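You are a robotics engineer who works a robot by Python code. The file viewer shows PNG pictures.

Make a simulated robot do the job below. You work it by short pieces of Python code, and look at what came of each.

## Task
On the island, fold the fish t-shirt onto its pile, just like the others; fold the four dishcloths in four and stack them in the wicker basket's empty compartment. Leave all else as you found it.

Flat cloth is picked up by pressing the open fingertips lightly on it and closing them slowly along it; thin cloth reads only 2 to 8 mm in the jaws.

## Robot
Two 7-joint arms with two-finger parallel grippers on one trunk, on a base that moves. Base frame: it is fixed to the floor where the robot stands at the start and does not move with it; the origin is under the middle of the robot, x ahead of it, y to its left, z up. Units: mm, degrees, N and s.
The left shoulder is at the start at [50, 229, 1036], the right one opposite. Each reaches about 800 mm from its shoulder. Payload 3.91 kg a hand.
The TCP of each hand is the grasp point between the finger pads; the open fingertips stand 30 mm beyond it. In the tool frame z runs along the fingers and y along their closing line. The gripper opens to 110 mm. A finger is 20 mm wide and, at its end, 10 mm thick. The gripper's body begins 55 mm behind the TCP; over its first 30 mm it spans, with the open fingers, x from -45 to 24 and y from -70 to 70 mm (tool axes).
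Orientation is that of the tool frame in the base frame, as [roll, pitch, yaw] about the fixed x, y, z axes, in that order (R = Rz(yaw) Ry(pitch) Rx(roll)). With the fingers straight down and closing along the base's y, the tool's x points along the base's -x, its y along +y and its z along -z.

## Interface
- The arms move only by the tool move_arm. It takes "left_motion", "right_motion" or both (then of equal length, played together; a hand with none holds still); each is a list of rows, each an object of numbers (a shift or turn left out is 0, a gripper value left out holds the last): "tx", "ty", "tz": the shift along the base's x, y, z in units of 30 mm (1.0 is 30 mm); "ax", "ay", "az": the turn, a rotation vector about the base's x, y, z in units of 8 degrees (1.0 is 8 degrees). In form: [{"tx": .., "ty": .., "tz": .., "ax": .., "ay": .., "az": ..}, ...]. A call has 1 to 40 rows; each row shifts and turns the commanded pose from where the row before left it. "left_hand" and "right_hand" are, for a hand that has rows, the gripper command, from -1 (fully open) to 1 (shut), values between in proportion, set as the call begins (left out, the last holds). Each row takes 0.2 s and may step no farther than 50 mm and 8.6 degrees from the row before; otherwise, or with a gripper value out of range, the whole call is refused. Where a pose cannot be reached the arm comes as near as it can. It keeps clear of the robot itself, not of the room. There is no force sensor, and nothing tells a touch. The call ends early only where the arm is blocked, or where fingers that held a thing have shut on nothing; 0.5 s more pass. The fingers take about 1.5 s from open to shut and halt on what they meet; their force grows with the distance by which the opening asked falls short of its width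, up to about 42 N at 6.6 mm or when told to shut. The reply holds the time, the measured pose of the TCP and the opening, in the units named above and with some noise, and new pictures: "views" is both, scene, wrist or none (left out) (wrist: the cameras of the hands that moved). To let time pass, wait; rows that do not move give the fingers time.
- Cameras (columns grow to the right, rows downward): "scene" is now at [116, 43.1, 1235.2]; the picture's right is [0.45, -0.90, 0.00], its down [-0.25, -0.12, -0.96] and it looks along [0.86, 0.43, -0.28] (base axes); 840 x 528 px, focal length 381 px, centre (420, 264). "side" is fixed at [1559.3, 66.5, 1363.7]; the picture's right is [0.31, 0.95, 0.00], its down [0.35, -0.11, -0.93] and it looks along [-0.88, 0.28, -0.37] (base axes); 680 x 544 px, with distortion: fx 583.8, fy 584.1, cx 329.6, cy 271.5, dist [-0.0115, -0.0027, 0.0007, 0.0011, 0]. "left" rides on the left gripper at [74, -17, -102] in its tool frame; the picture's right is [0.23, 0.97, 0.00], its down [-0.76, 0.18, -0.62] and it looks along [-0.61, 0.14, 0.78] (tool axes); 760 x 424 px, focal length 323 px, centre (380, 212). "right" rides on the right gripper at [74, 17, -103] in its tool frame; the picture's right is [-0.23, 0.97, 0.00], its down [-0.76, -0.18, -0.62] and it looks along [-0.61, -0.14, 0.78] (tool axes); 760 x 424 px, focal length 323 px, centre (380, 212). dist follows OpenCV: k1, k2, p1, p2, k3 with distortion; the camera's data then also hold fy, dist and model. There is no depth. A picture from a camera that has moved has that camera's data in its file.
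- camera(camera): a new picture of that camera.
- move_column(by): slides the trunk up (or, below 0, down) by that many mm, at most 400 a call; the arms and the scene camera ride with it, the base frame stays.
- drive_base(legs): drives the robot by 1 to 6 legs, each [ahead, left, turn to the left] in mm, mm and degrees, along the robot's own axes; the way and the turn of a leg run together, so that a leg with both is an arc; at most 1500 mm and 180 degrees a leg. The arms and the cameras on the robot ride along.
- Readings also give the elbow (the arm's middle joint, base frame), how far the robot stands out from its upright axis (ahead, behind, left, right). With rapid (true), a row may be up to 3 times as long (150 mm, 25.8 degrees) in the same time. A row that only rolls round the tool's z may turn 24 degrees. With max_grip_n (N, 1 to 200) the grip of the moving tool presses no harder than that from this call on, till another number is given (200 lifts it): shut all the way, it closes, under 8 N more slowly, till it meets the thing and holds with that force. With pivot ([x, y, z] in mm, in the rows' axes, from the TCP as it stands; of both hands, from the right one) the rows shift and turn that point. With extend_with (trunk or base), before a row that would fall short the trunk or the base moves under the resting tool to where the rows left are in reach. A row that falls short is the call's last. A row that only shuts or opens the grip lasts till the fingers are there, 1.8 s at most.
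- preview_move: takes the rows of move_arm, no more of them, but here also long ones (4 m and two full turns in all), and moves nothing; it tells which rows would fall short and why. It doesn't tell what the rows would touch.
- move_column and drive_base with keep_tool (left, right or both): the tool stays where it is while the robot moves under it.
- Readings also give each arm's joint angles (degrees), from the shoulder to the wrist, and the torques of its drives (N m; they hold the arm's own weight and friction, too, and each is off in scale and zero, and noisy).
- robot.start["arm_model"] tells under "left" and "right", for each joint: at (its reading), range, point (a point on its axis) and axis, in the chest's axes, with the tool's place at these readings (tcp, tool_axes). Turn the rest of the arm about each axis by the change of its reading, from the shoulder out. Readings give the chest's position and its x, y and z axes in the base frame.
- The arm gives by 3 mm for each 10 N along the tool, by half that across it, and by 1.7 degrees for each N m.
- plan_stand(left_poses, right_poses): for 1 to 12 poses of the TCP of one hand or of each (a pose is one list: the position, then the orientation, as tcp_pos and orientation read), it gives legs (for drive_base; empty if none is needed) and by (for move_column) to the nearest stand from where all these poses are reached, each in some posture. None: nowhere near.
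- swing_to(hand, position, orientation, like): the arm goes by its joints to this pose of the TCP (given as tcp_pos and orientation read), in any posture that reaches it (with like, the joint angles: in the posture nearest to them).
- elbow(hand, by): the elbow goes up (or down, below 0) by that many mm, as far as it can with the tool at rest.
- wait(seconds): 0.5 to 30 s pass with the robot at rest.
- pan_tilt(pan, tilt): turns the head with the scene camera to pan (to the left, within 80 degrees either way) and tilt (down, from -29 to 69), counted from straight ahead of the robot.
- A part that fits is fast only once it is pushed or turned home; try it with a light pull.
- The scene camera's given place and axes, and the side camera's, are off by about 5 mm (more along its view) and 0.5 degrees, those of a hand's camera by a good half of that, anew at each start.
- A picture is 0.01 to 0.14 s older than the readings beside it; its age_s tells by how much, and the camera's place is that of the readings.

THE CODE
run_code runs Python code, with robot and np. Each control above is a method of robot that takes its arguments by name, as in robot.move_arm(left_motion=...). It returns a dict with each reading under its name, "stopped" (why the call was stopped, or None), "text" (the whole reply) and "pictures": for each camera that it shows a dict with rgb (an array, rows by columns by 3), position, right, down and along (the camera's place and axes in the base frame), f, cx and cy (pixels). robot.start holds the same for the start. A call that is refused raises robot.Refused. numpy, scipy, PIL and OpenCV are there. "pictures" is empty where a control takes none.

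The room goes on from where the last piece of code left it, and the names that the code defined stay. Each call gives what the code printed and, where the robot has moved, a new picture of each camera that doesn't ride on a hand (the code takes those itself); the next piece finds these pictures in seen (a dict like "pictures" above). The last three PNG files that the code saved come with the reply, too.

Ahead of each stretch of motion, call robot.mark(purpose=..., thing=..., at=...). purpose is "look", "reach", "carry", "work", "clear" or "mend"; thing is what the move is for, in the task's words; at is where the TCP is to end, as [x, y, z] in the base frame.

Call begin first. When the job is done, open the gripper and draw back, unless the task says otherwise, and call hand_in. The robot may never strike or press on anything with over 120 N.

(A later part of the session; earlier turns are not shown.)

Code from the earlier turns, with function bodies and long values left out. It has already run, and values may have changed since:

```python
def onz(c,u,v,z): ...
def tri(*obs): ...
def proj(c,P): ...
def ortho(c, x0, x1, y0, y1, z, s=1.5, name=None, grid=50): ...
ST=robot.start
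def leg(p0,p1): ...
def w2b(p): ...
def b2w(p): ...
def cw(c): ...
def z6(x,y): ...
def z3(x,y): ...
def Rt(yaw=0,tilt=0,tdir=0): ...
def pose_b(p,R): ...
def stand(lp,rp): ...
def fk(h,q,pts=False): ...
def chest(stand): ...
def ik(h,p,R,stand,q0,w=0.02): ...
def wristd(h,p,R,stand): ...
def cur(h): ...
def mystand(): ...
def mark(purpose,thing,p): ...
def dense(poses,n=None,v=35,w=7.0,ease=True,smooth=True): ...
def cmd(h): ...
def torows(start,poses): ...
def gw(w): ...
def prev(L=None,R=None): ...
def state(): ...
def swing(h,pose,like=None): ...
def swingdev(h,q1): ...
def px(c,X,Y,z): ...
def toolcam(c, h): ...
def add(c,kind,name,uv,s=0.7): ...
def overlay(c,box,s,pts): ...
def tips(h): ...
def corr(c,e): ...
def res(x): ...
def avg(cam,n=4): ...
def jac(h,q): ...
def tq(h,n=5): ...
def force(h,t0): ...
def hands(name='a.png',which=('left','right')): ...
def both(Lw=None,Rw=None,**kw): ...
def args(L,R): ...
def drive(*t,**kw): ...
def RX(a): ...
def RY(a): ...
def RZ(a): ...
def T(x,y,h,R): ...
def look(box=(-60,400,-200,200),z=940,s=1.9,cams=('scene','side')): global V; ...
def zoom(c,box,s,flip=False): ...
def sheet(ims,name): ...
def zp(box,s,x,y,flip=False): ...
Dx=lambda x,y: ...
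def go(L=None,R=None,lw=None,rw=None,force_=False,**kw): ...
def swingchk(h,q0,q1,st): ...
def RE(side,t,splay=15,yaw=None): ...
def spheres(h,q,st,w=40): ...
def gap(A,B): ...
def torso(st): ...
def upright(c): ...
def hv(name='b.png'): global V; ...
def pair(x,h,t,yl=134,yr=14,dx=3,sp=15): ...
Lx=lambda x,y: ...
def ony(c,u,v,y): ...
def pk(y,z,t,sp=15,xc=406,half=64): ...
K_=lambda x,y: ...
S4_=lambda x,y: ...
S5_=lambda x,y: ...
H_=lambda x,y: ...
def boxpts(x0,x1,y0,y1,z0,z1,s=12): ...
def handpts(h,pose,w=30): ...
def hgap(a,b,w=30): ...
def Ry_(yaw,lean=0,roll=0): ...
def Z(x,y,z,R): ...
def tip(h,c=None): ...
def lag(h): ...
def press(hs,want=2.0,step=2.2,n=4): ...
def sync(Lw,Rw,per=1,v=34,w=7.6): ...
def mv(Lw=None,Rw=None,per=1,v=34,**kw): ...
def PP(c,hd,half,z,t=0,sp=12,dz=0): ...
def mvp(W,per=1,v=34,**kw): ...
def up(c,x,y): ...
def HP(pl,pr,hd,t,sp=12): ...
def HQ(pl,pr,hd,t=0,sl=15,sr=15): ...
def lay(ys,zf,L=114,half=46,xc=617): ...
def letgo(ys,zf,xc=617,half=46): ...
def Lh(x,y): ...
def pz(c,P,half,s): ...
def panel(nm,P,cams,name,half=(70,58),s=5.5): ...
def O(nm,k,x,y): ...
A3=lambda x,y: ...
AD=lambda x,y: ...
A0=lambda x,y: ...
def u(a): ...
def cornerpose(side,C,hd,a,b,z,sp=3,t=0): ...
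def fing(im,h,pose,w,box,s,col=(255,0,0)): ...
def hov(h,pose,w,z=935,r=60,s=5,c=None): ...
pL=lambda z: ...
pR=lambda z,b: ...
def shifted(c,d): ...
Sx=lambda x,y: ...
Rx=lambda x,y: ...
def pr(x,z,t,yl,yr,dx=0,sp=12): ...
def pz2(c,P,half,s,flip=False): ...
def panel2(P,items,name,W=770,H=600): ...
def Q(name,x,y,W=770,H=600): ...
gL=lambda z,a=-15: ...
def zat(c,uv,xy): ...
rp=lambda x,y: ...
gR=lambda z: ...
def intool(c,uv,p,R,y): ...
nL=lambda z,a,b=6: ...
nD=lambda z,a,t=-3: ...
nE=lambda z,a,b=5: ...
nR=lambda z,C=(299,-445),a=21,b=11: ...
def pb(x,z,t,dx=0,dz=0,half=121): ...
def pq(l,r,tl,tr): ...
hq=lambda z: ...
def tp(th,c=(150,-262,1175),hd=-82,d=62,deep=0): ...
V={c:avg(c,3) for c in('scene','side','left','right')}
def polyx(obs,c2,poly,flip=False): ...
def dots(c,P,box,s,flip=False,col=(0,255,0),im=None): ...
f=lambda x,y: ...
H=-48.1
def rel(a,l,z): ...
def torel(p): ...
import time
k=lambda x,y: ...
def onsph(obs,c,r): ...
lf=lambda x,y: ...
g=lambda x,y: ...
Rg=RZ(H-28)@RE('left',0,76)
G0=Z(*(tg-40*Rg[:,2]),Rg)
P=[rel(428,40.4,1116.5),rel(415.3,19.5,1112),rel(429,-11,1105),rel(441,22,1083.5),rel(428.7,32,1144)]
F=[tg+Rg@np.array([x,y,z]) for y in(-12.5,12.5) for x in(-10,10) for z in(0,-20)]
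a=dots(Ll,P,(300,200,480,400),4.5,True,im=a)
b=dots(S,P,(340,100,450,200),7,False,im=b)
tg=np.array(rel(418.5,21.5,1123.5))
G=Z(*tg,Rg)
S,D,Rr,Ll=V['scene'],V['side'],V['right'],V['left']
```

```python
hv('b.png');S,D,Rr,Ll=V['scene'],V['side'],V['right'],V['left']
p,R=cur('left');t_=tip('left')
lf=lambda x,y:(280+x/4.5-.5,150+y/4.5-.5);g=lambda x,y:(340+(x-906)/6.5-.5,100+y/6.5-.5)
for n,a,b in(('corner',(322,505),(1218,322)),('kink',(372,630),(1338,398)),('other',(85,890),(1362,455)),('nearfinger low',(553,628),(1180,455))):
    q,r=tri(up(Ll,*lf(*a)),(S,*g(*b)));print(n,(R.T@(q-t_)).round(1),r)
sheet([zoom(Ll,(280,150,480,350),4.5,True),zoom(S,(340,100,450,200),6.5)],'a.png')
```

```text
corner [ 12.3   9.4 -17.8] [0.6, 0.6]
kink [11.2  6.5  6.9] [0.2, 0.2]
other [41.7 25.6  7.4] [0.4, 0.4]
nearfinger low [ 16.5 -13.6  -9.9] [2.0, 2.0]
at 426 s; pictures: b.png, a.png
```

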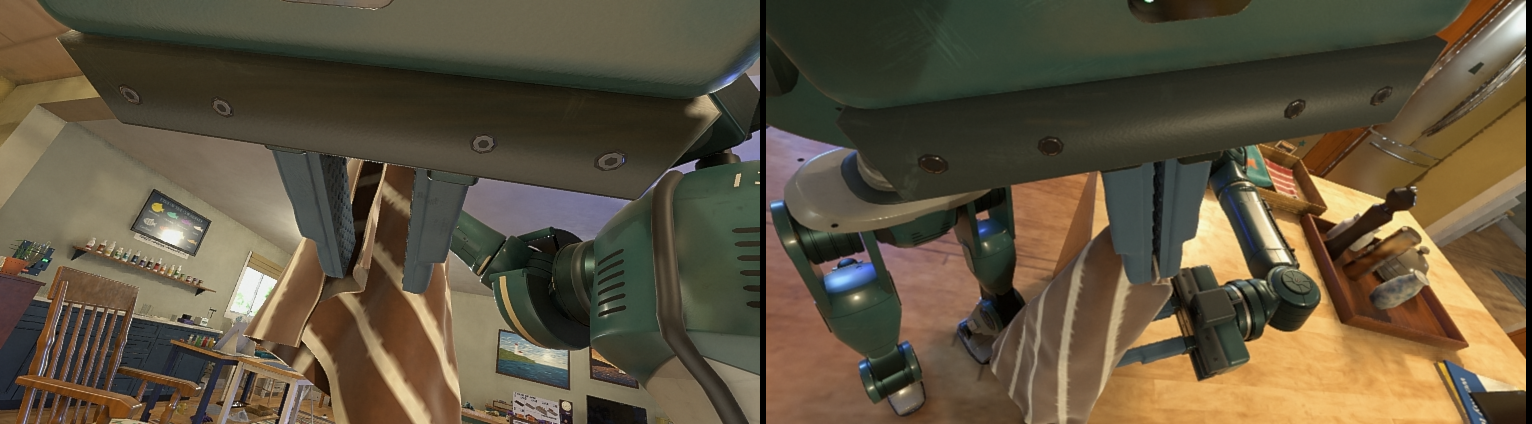

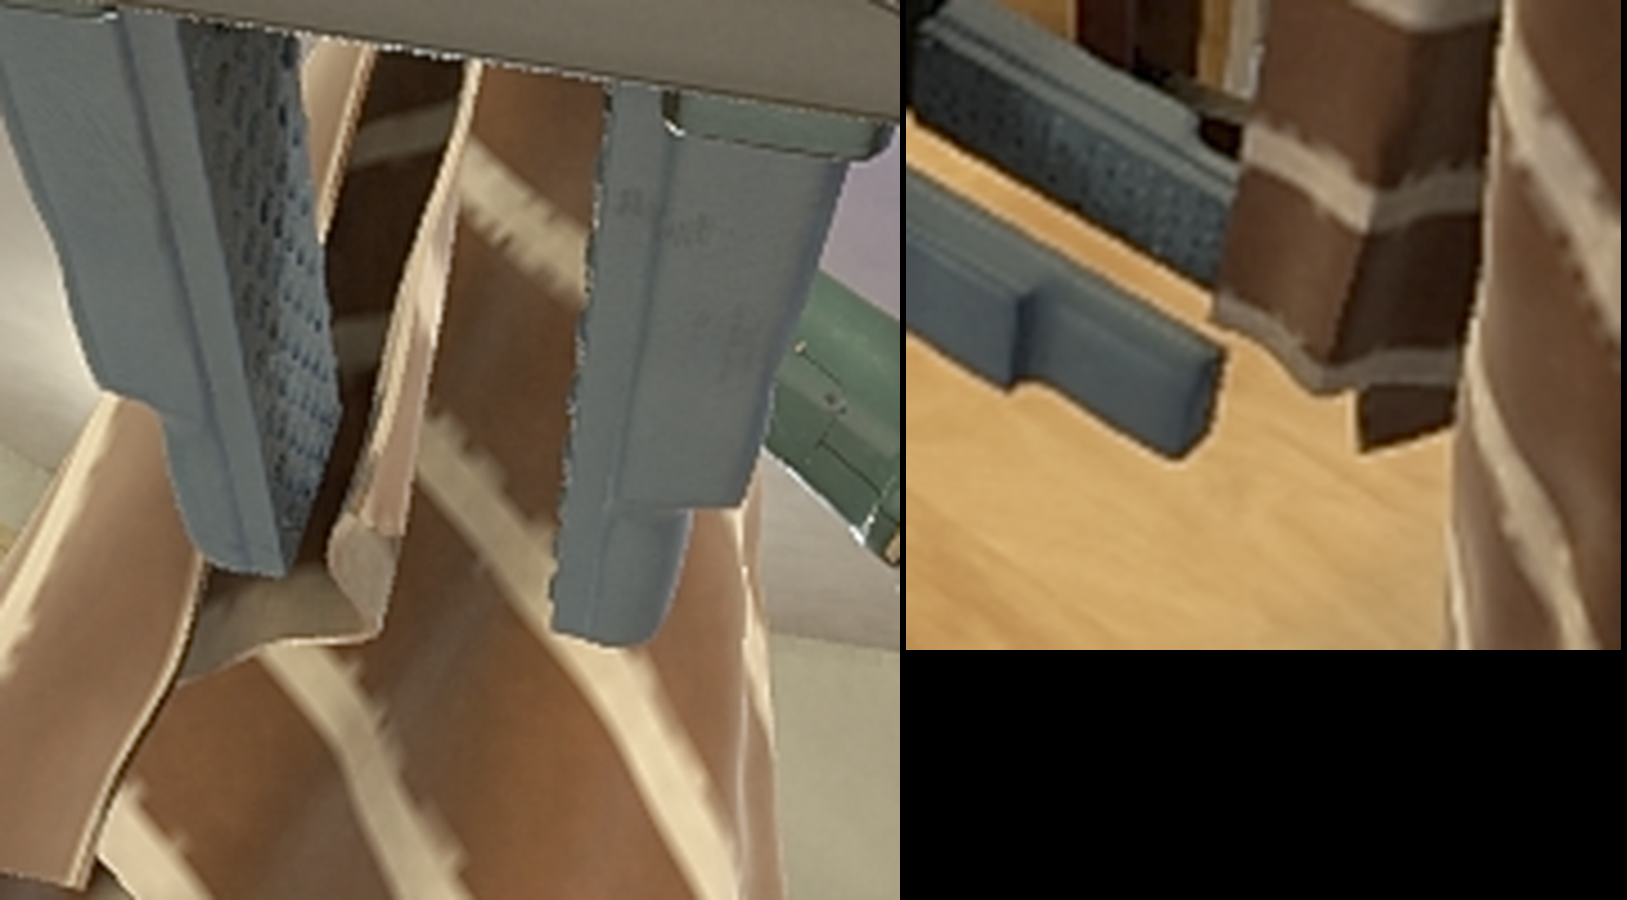

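```python
G=Z(*(tg+3*Rg[:,2]),Rg)
mark('mend','brown dishcloth',G[0])
go([G],None,lw=0)
hv('b.png');S,D,Rr,Ll=V['scene'],V['side'],V['right'],V['left']
sheet([zoom(Ll,(280,150,480,350),4.5,True),zoom(S,(340,100,450,200),6.5)],'a.png')
```

```text
t 427.0 stand [-316.5   -2.9  -48.1 1235.7]
 left: tcp [   4.6 -294.  1129.6] tip [ -23.6 -301.1 1122.3] z [-0.94 -0.24 -0.24] y [ 0.24 -0.97 -0.  ] w 1.9 q [ 67.  36. -66.  86. 144. -77. -78.] tq [12.38, 0.87, 6.37, 2.34, 0.93, 0.22, 0.08]
 right: tcp [ -66.8 -340.9 1356.2] tip [ -54.9 -338.5 1328.8] z [ 0.4   0.08 -0.91] y [-0.89 -0.19 -0.41] w 1.9 q [121.  28. -75.  91. 115. -93. -77.] tq [11.53, 0.16, 5.22, -2.87, -0.19, 0.35, -0.11]
at 427 s; pictures: scene, side, b.png, a.png
```

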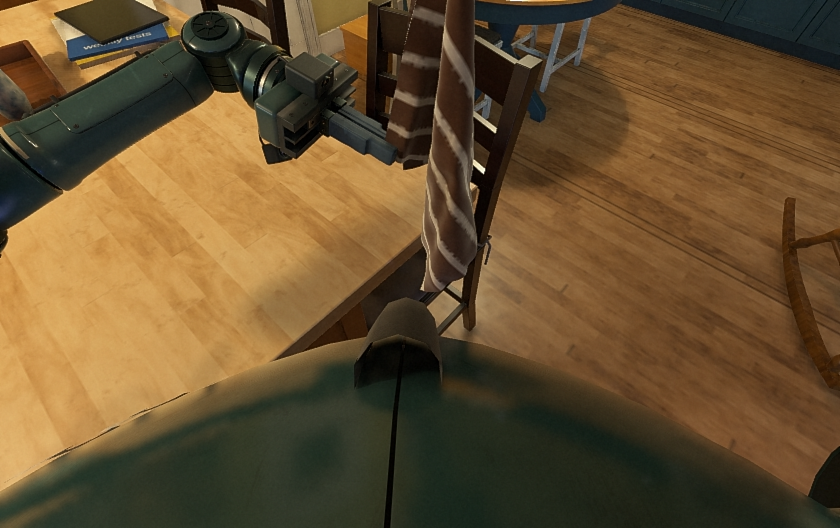

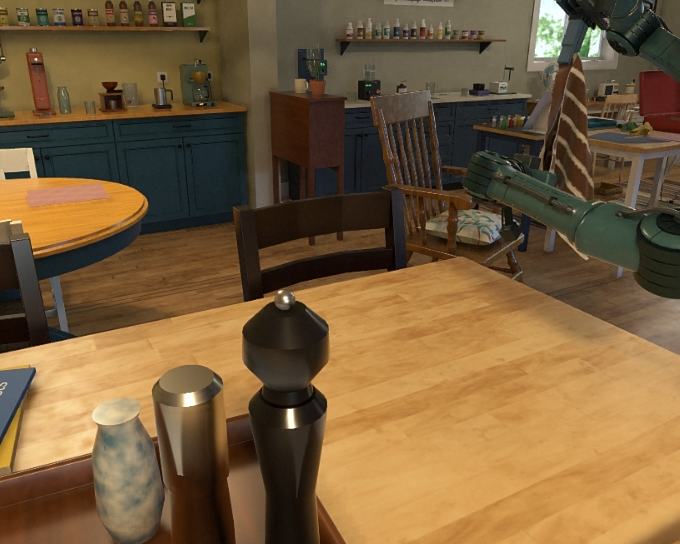

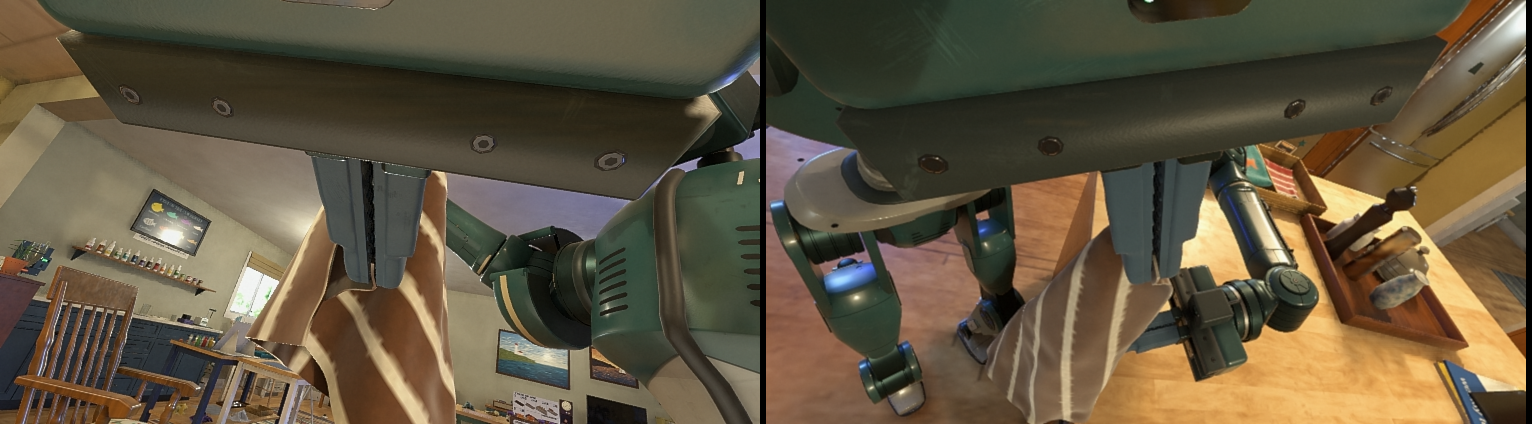

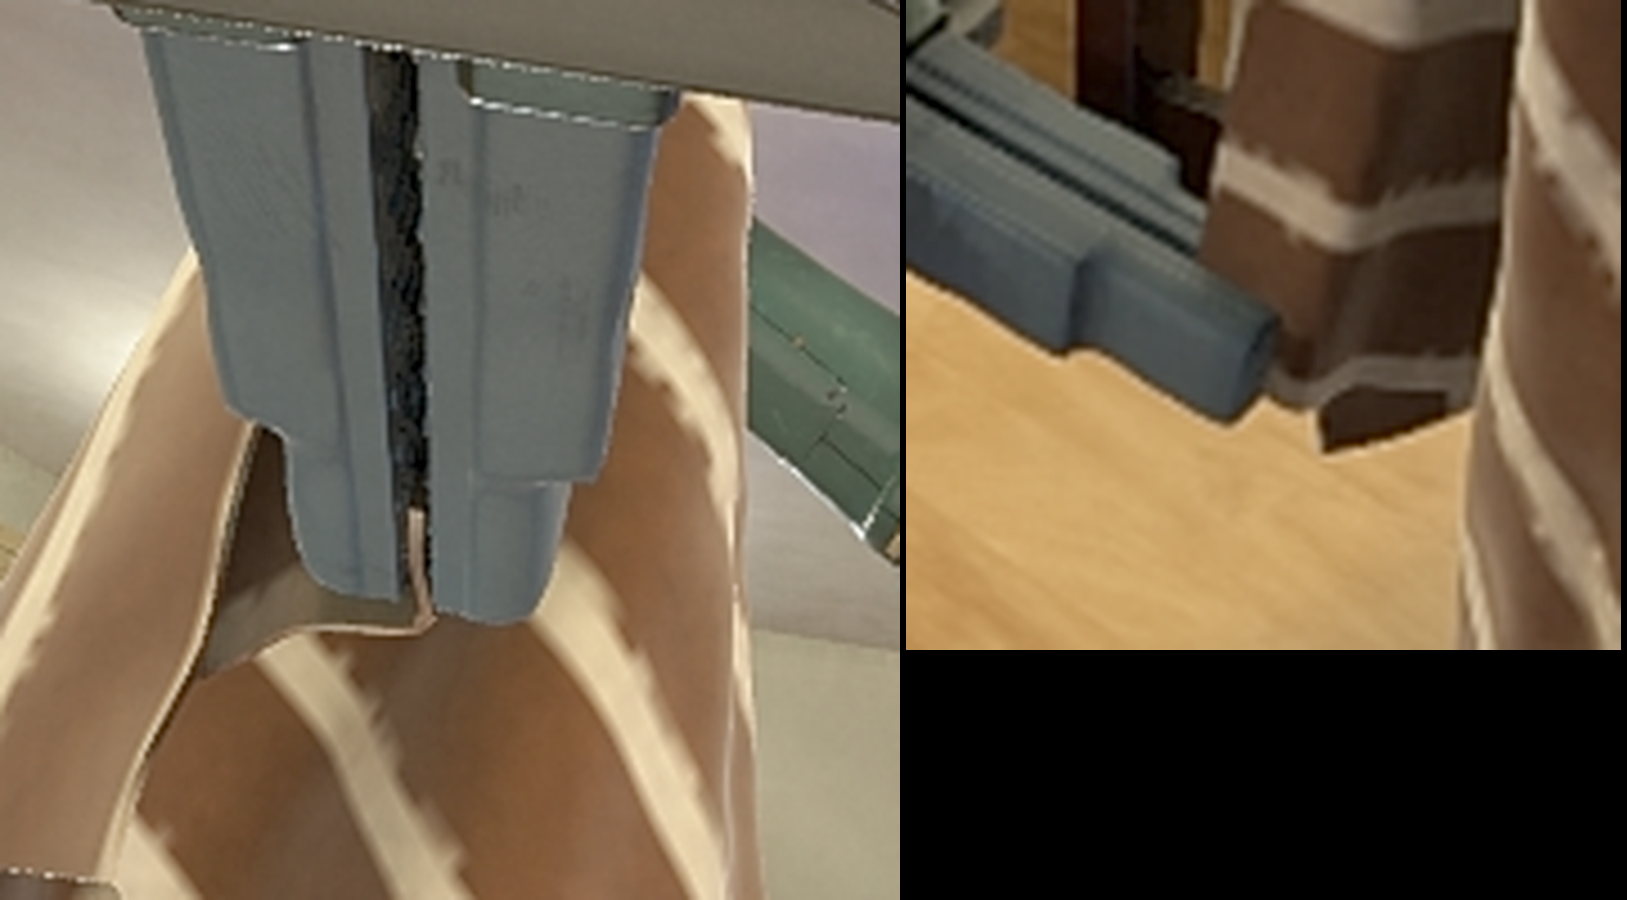

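```python
def pair(c,half,ang,hl,hr,tl,tr,sl,sr):
    a,l,z=c;d=half*np.array([np.cos(np.radians(ang)),-np.sin(np.radians(ang))])
    return Z(*rel(a,l+d[0],z+d[1]),RZ(H+hl)@RE('left',tl,sl)),Z(*rel(a,l-d[0],z-d[1]),RZ(H+hr)@RE('right',tr,sr))
print(torel(tip('left')),torel(tip('right')))
W=[pair((415,0,1245),108,52,-18,42,2,21,56,0),pair((405,0,1265),112,26,-8,20,6,15,32,1),pair((390,0,1275),115,0,0,0,10,10,9,4)]
L_,R_=sync([a for a,b in W],[b for a,b in W],[4,4,5])
print([round(np.linalg.norm(tip('left',a)-tip('right',b))) for a,b in zip(L_,R_)],min(hgap(a,b,2) for a,b in zip(L_,R_)))
mark('work','brown dishcloth',W[-1][0][0])
go(L_,R_)
time.sleep(1)
hv('b.png');S,D,Rr,Ll=V['scene'],V['side'],V['right'],V['left']
```

```text
[ 417.6   18.8 1122.3] [ 424.6  -29.4 1328.8]
[212, 212, 214, 216, 218, 221, 223, 224, 224, 224, 226, 228, 230] 159
t 430.9 stand [-316.5   -3.   -48.1 1236.3]
 left: tcp [  29.2 -210.7 1304.1] tip [  29.2 -217.8 1274.9] z [-0.   -0.24 -0.97] y [ 0.65 -0.74  0.18] w 1.9 q [ 119.   39.  -77.  105.  115. -101.  -18.] tq [9.55, -1.36, 5.03, -2.36, -0.16, 0.21, 0.02]
 right: tcp [-146.7 -367.  1303.9] tip [-141.7 -369.3 1274.4] z [ 0.17 -0.08 -0.98] y [-0.66  0.73 -0.17] w 1.9 q [128.  37. -87. 104. 118. -99. -19.] tq [9.83, -1.58, 4.84, -3.55, -0.22, 0.02, -0.01]
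at 432 s; pictures: scene, side, b.png
```

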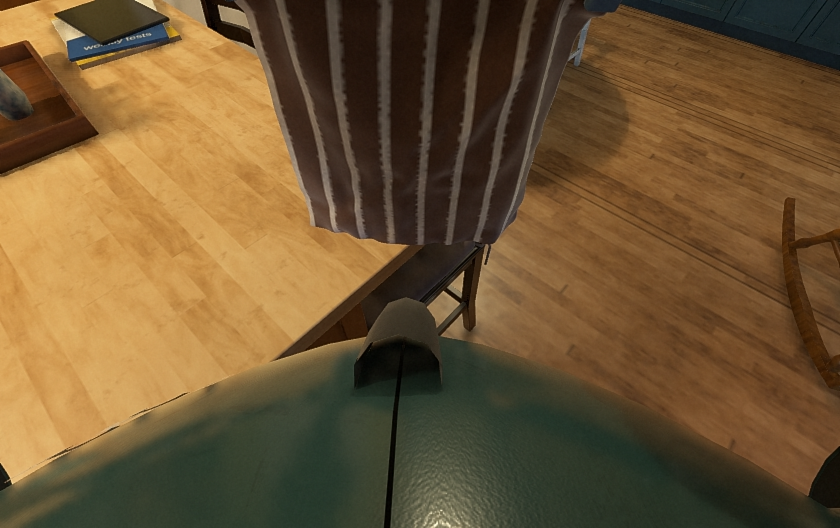

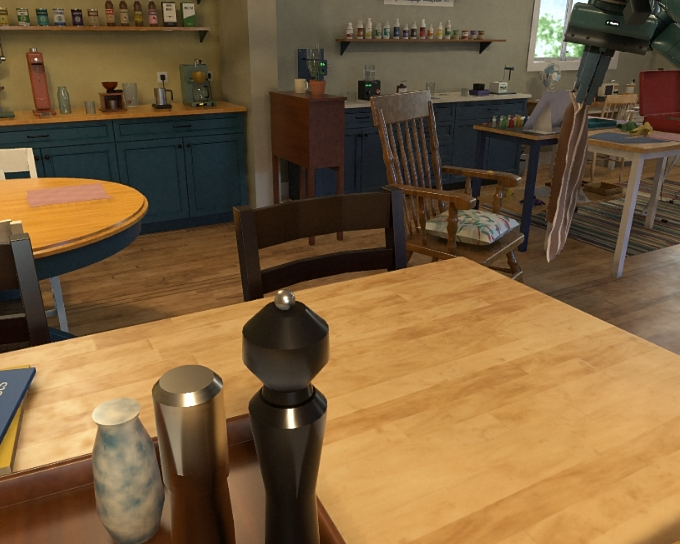

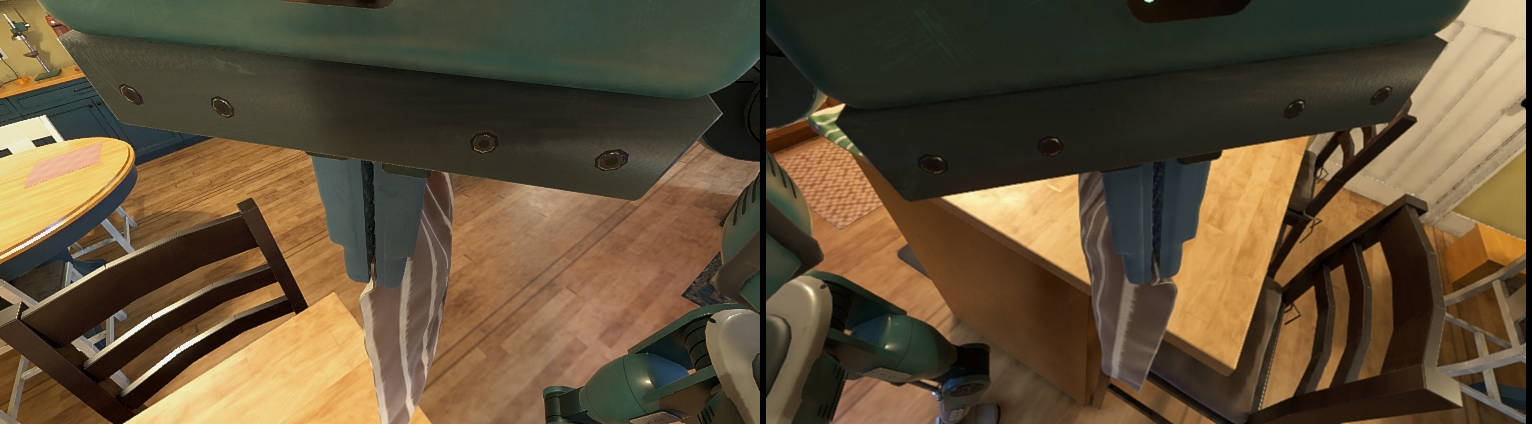

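```python
mark('carry','brown dishcloth',(74,112,1305))
drive((-316,-3,0))
print(mystand())
yc=(tip('left')[1]+tip('right')[1])/2;print(yc)
def pq(x,z,t,dx=0,dz=0,half=118,dy=0): return HQ((x+dx,yc+dy+half,z+dz),(x-dx,yc+dy-half,z-dz),0,t,9,5)
W=[pq(-20,1238,8),pq(-38,1180,8),pq(10,1122,10),pq(110,1070,12),pq(205,1046,14)]
mark('work','brown dishcloth',W[-1][0][0])
mvp(W,[4,3,4,5,5])
hv('b.png');S,D,Rr,Ll=V['scene'],V['side'],V['right'],V['left']
ortho(S,-50,250,-200,200,935,3,'a.png',25);
```

```text
stand (np.float64(-319.0), np.float64(-2.7), 1.3, np.float64(1236.6)) None None
(np.float64(-319.0), np.float64(-2.7), 1.3, np.float64(1236.6))
2.145274626909483
t 440.0 stand [-318.9   -3.5    1.3 1236.5]
 left: tcp [ 198.6  124.9 1075.2] tip [ 205.6  120.2 1046.4] z [ 0.24 -0.16 -0.96] y [ 0.97 -0.    0.24] w 1.9 q [ 95.  37. -93.  97.  87. -75. -31.] tq [12.6, 0.24, 6.84, -0.2, -0.05, 0.26, 0.0]
 right: tcp [ 197.7 -120.  1075.4] tip [ 205.  -117.3 1046.4] z [ 0.24  0.09 -0.97] y [-0.97  0.   -0.24] w 1.9 q [ 104.   36. -104.   99.   90.  -72.  -26.] tq [13.7, 0.06, 6.05, -1.33, -0.29, 0.1, -0.06]
at 440 s; pictures: scene, side, b.png, a.png
```

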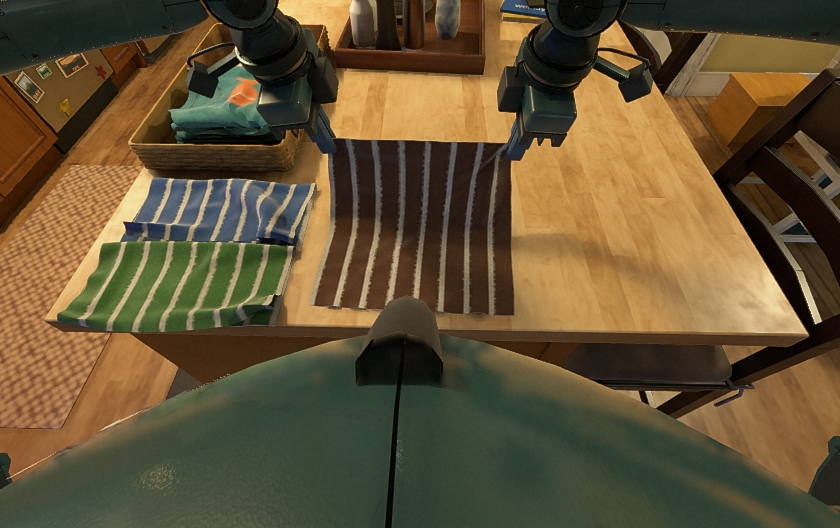

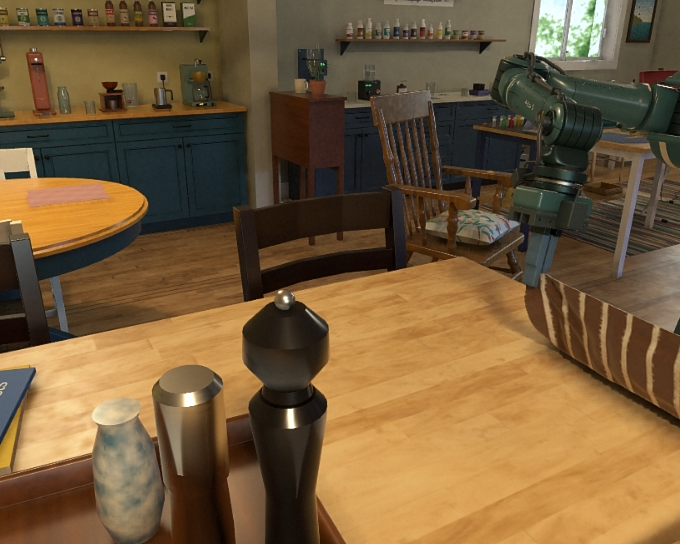

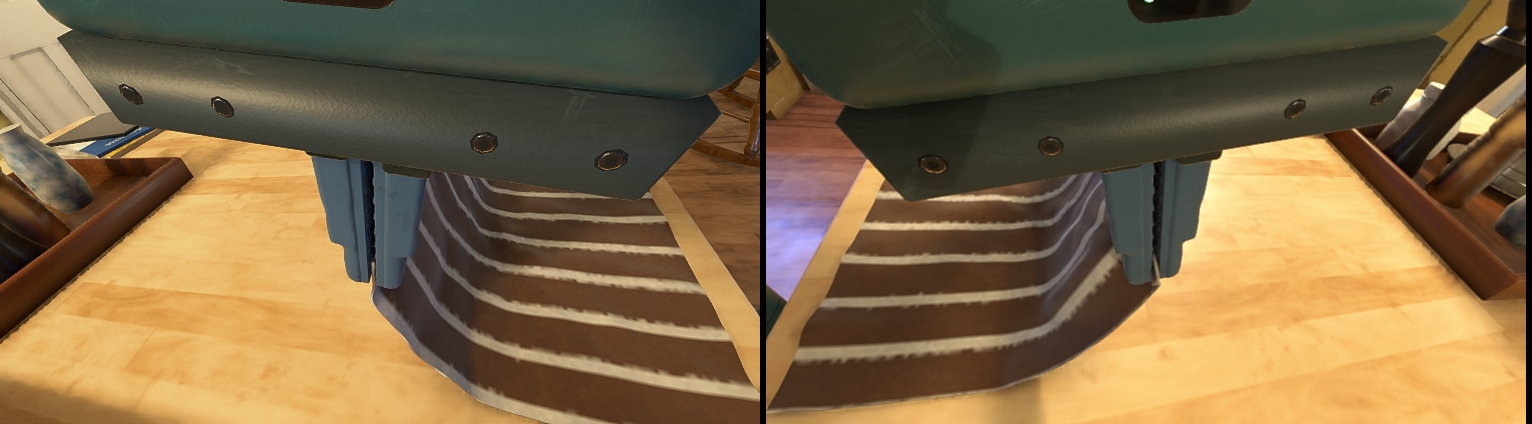

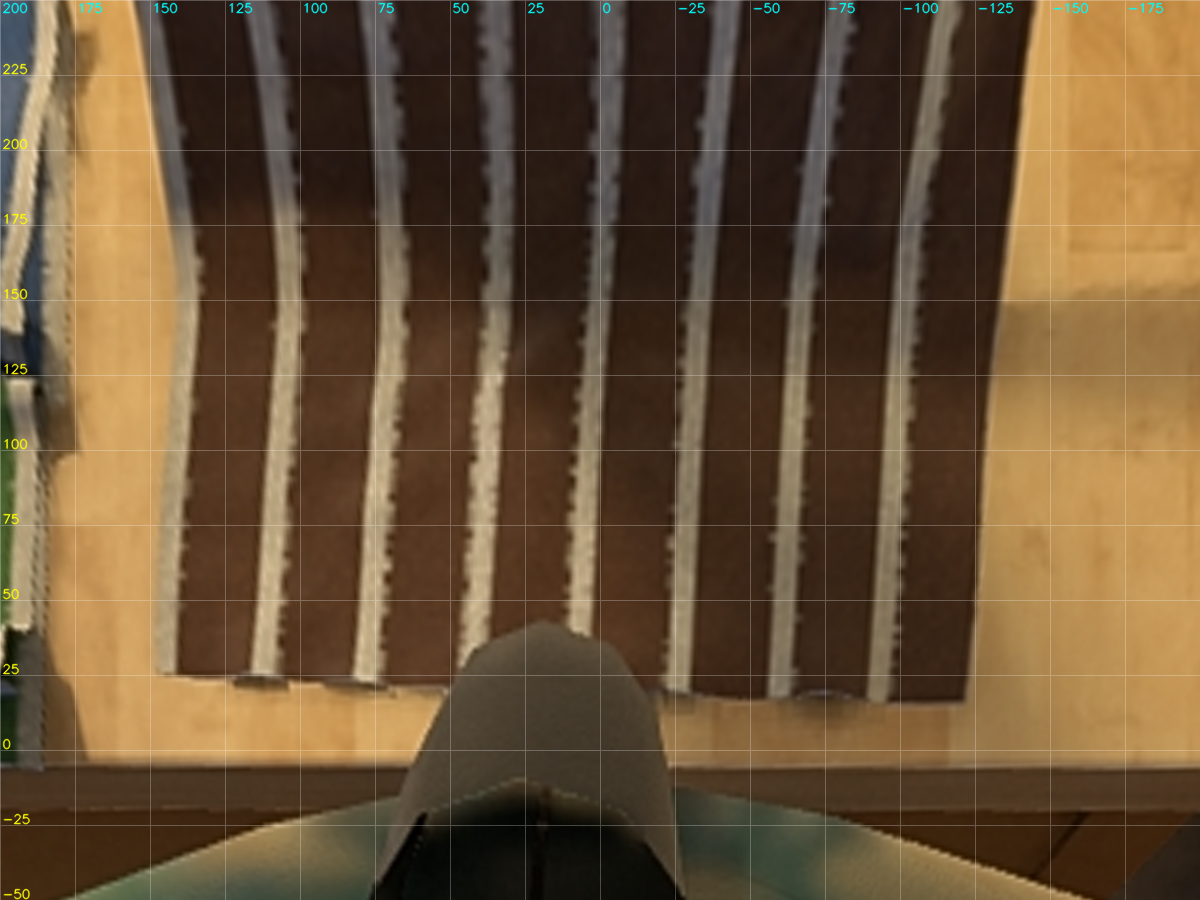

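```python
a=ortho(Ll,-20,200,20,180,934,3.6,None,20);b=ortho(Rr,-20,200,-160,0,934,3.6,None,20)
sheet([a,b],'a.png')
sheet([zoom(S,(300,120,540,200),6)],'c.png')
for h in('left','right'): print(proj(S,tip(h))[0])
```

```text
[[334.31486758 148.08115747]]
[[510.08779423 150.60443319]]
at 440 s; pictures: a.png, c.png
```

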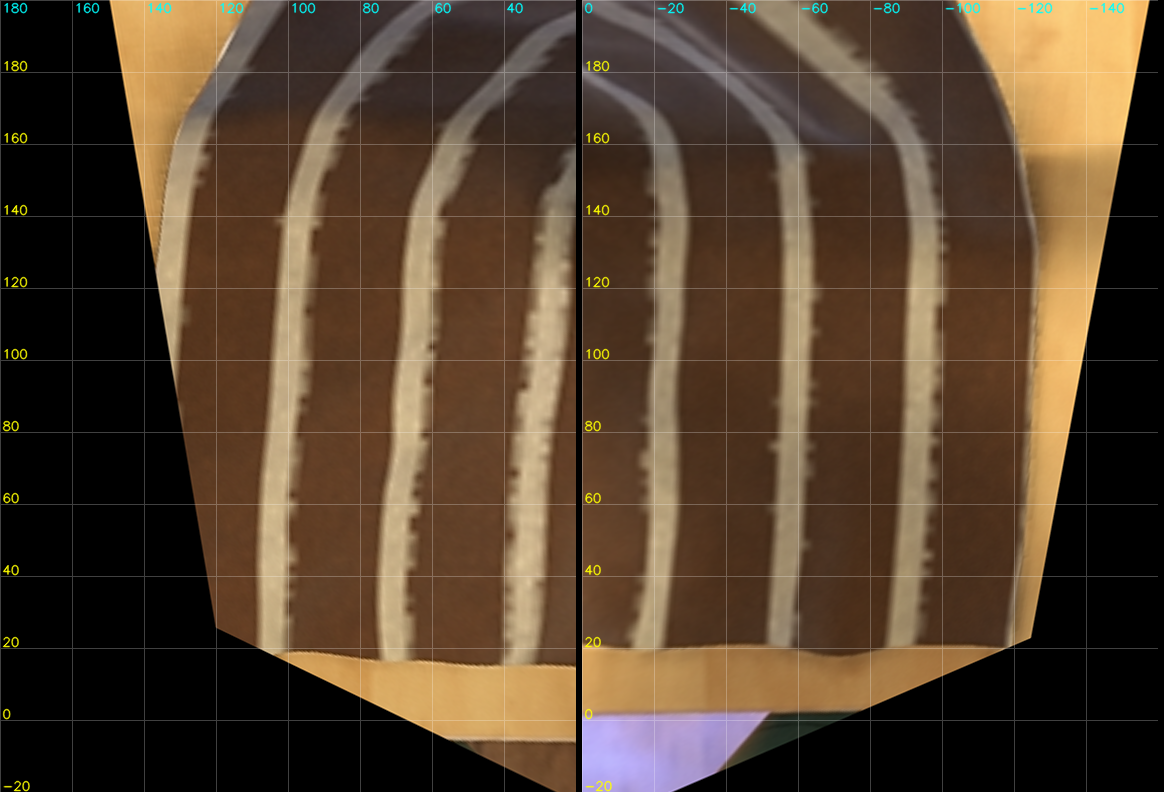

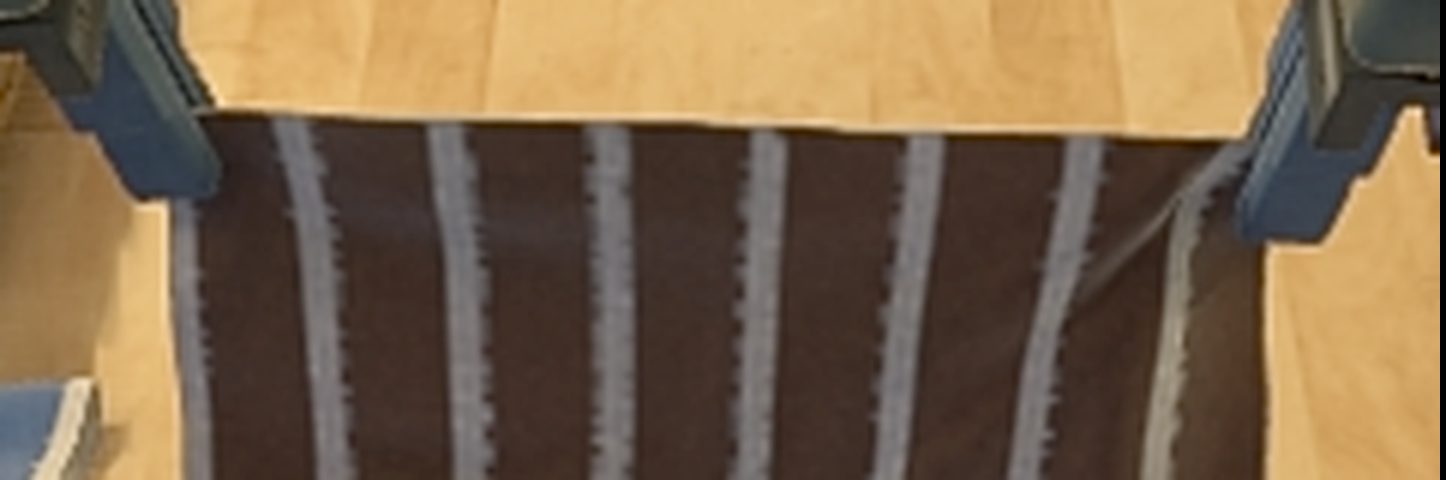

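```python
W=[pq(152,1036,16,dy=3),pq(104,1014,19,dy=6),pq(66,984,23,dy=9),pq(46,960,27,dy=10.5),pq(40,950,28,dy=10.5)]
mark('work','brown dishcloth',W[-1][0][0])
mvp(W,[3,3,3,2,2])
hv('b.png');S,D,Rr,Ll=V['scene'],V['side'],V['right'],V['left']
a=ortho(Ll,-20,200,20,180,936,3.6,None,20);b=ortho(Rr,-20,200,-160,0,936,3.6,None,20)
sheet([a,b],'a.png');ortho(S,-50,250,-200,200,937,3,'c.png',25);
```

```text
t 443.2 stand [-318.8   -3.6    1.3 1237. ]
 left: tcp [ 26.8 135.2 976.4] tip [ 40.6 130.5 950.2] z [ 0.46 -0.16 -0.87] y [ 0.88 -0.    0.47] w 1.9 q [  81.   51. -106.  141.   40.  -73.    6.] tq [8.44, 0.18, 4.81, 1.88, -0.41, 0.04, 0.0]
 right: tcp [  26.  -109.2  976.2] tip [  39.9 -106.5  949.8] z [ 0.46  0.09 -0.88] y [-0.88 -0.   -0.47] w 1.9 q [  93.   39. -117.  140.   42.  -76.   22.] tq [9.87, 0.04, 4.6, 1.15, -0.46, -0.14, -0.1]
at 443 s; pictures: scene, side, b.png, a.png, c.png
```

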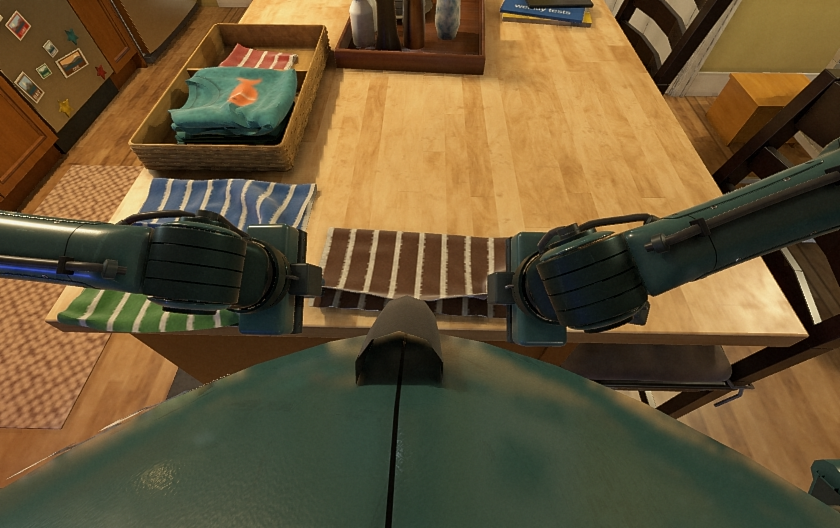

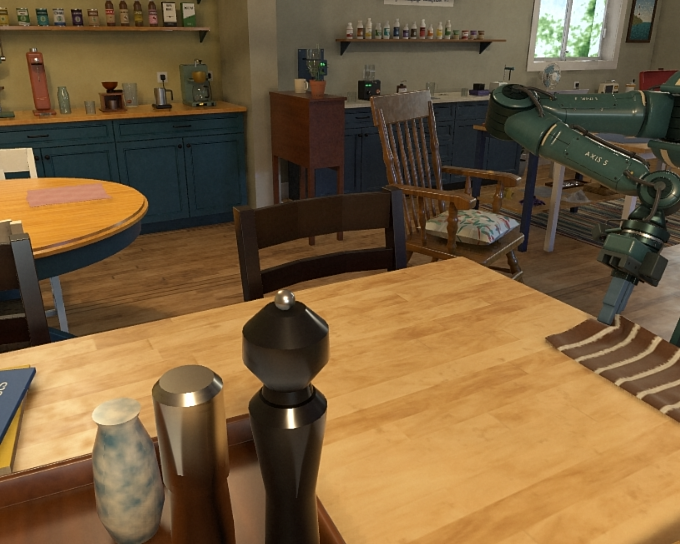

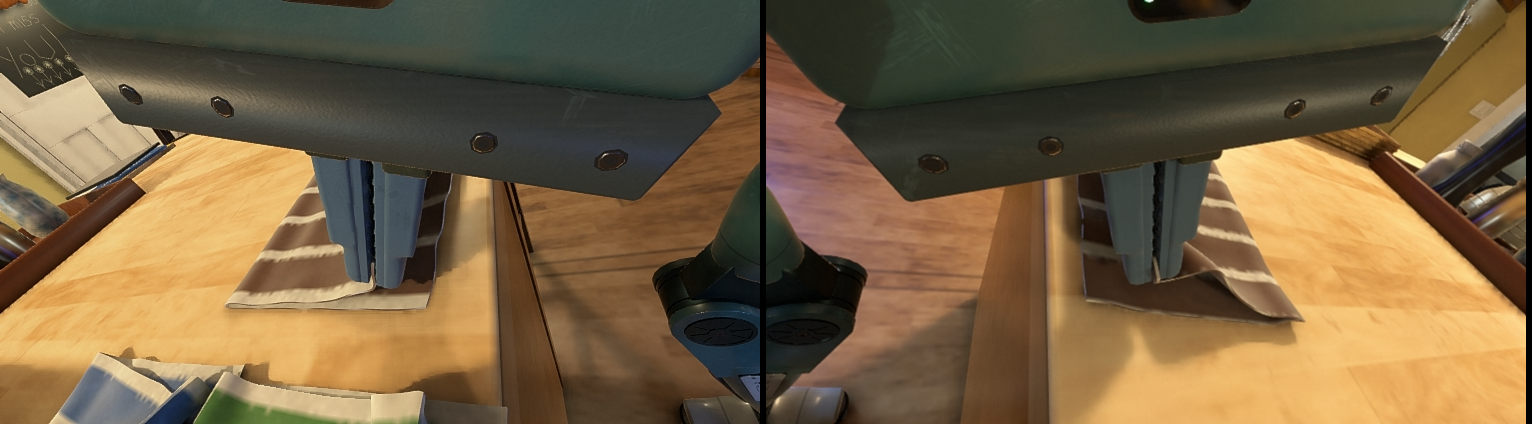

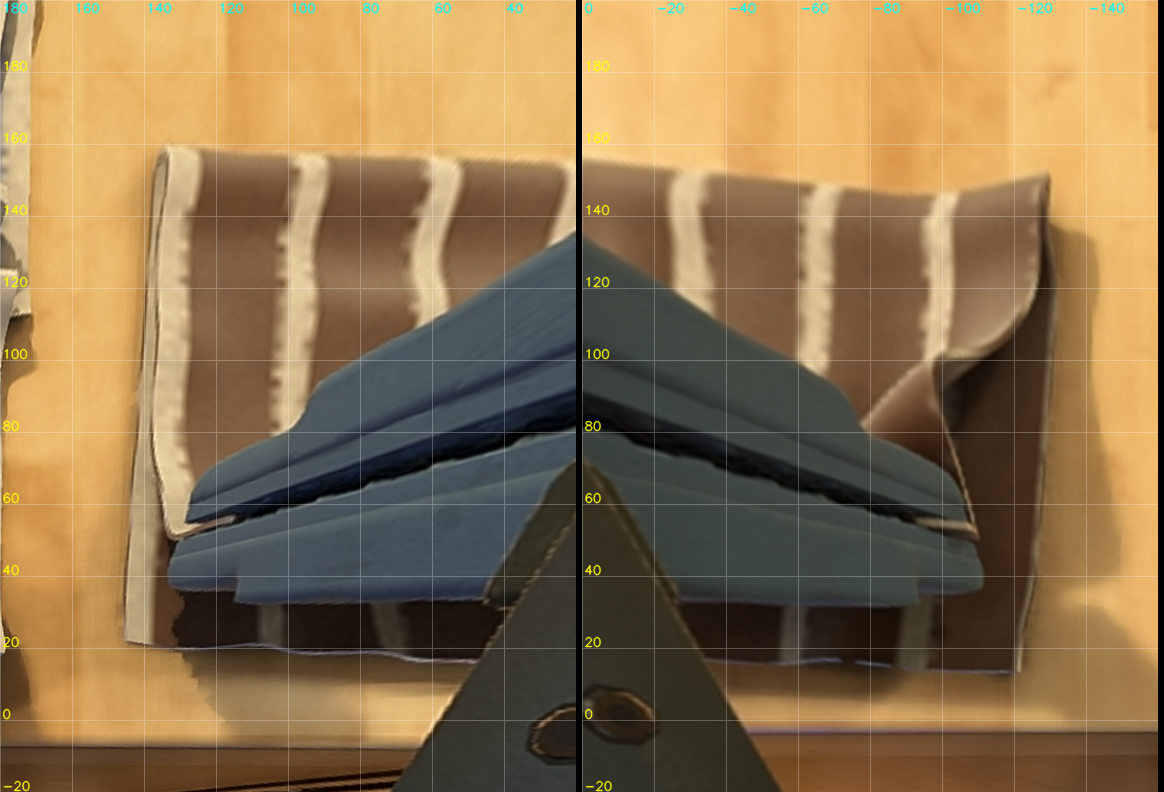

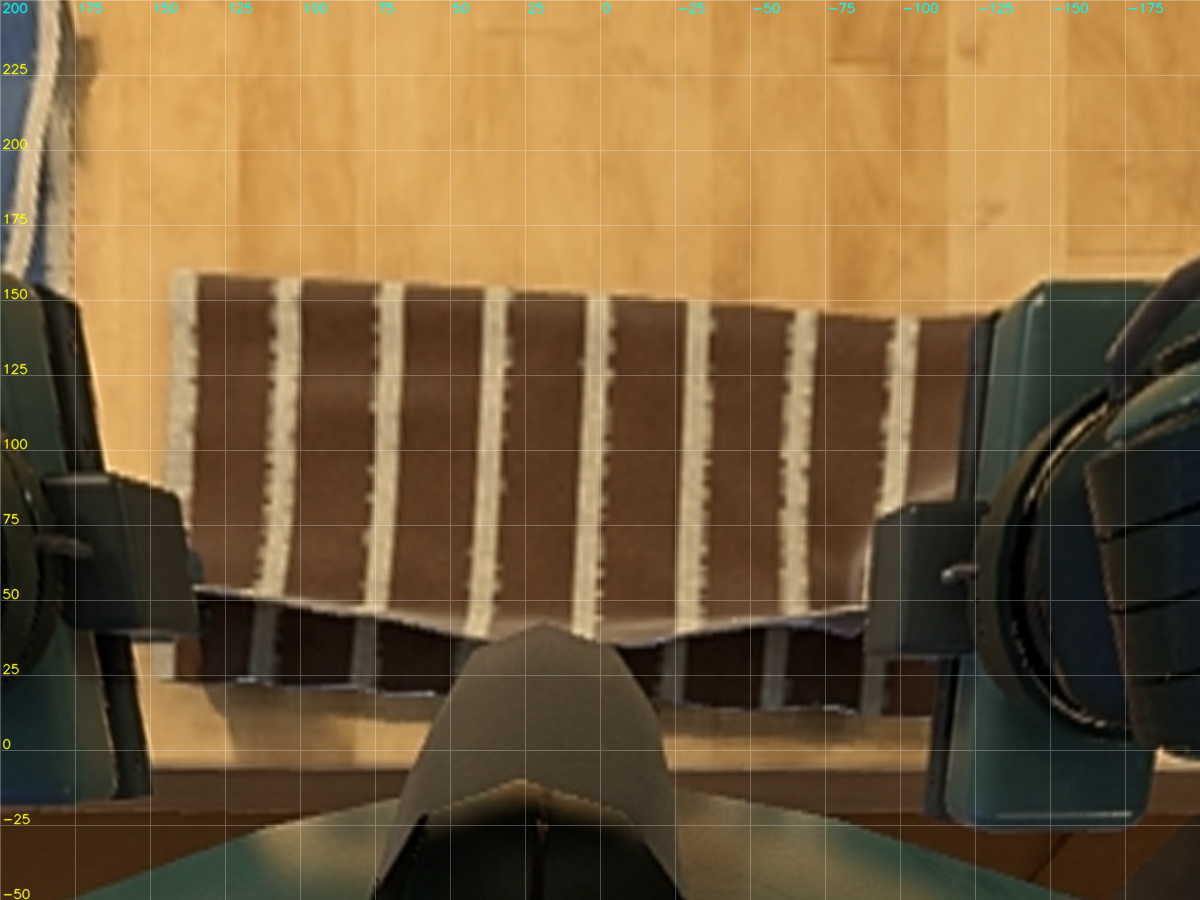

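```python
A=HQ((37,132.5,948),(32,-107,948),0,28,8,-5)
mark('work','brown dishcloth',A[0][0])
mvp([A],[3],quiet=True)
W=[HQ((36,132.5,950),(31,-107,950),0,28,8,-5),HQ((24,136,956),(19,-111,956),0,25,8,-3),HQ((16,146,985),(12,-121,985),0,18,8,2),HQ((45,150,1050),(30,-135,1050),0,8,8,6)]
mark('clear','brown dishcloth',W[-1][0][0])
mvp(W,[3,3,2,3],lw=28,rw=28)
hv('b.png');S,D,Rr,Ll=V['scene'],V['side'],V['right'],V['left']
a=ortho(Ll,-20,200,-40,180,937,3.2,None,20);b=ortho(Rr,-20,200,-160,60,937,3.2,None,20)
sheet([a,b],'a.png');ortho(S,-50,250,-200,200,937,3,'c.png',25);
```

```text
t 448.0 stand [-318.7   -3.6    1.3 1238.4]
 left: tcp [  41.4  155.2 1079.2] tip [  45.5  151.  1049.8] z [ 0.14 -0.14 -0.98] y [ 0.99 -0.    0.14] w 27.9 q [ 98.  53. -93. 130.  90. -80. -15.] tq [8.85, -0.14, 5.41, -0.16, -0.11, 0.22, -0.02]
 right: tcp [  27.  -139.7 1079.3] tip [  31.2 -136.5 1049.8] z [ 0.14  0.11 -0.98] y [-0.99 -0.   -0.14] w 27.9 q [ 106.   51. -101.  134.   91.  -77.   -6.] tq [9.02, -1.08, 5.09, -1.31, -0.14, 0.02, -0.09]
at 448 s; pictures: scene, side, b.png, a.png, c.png
```

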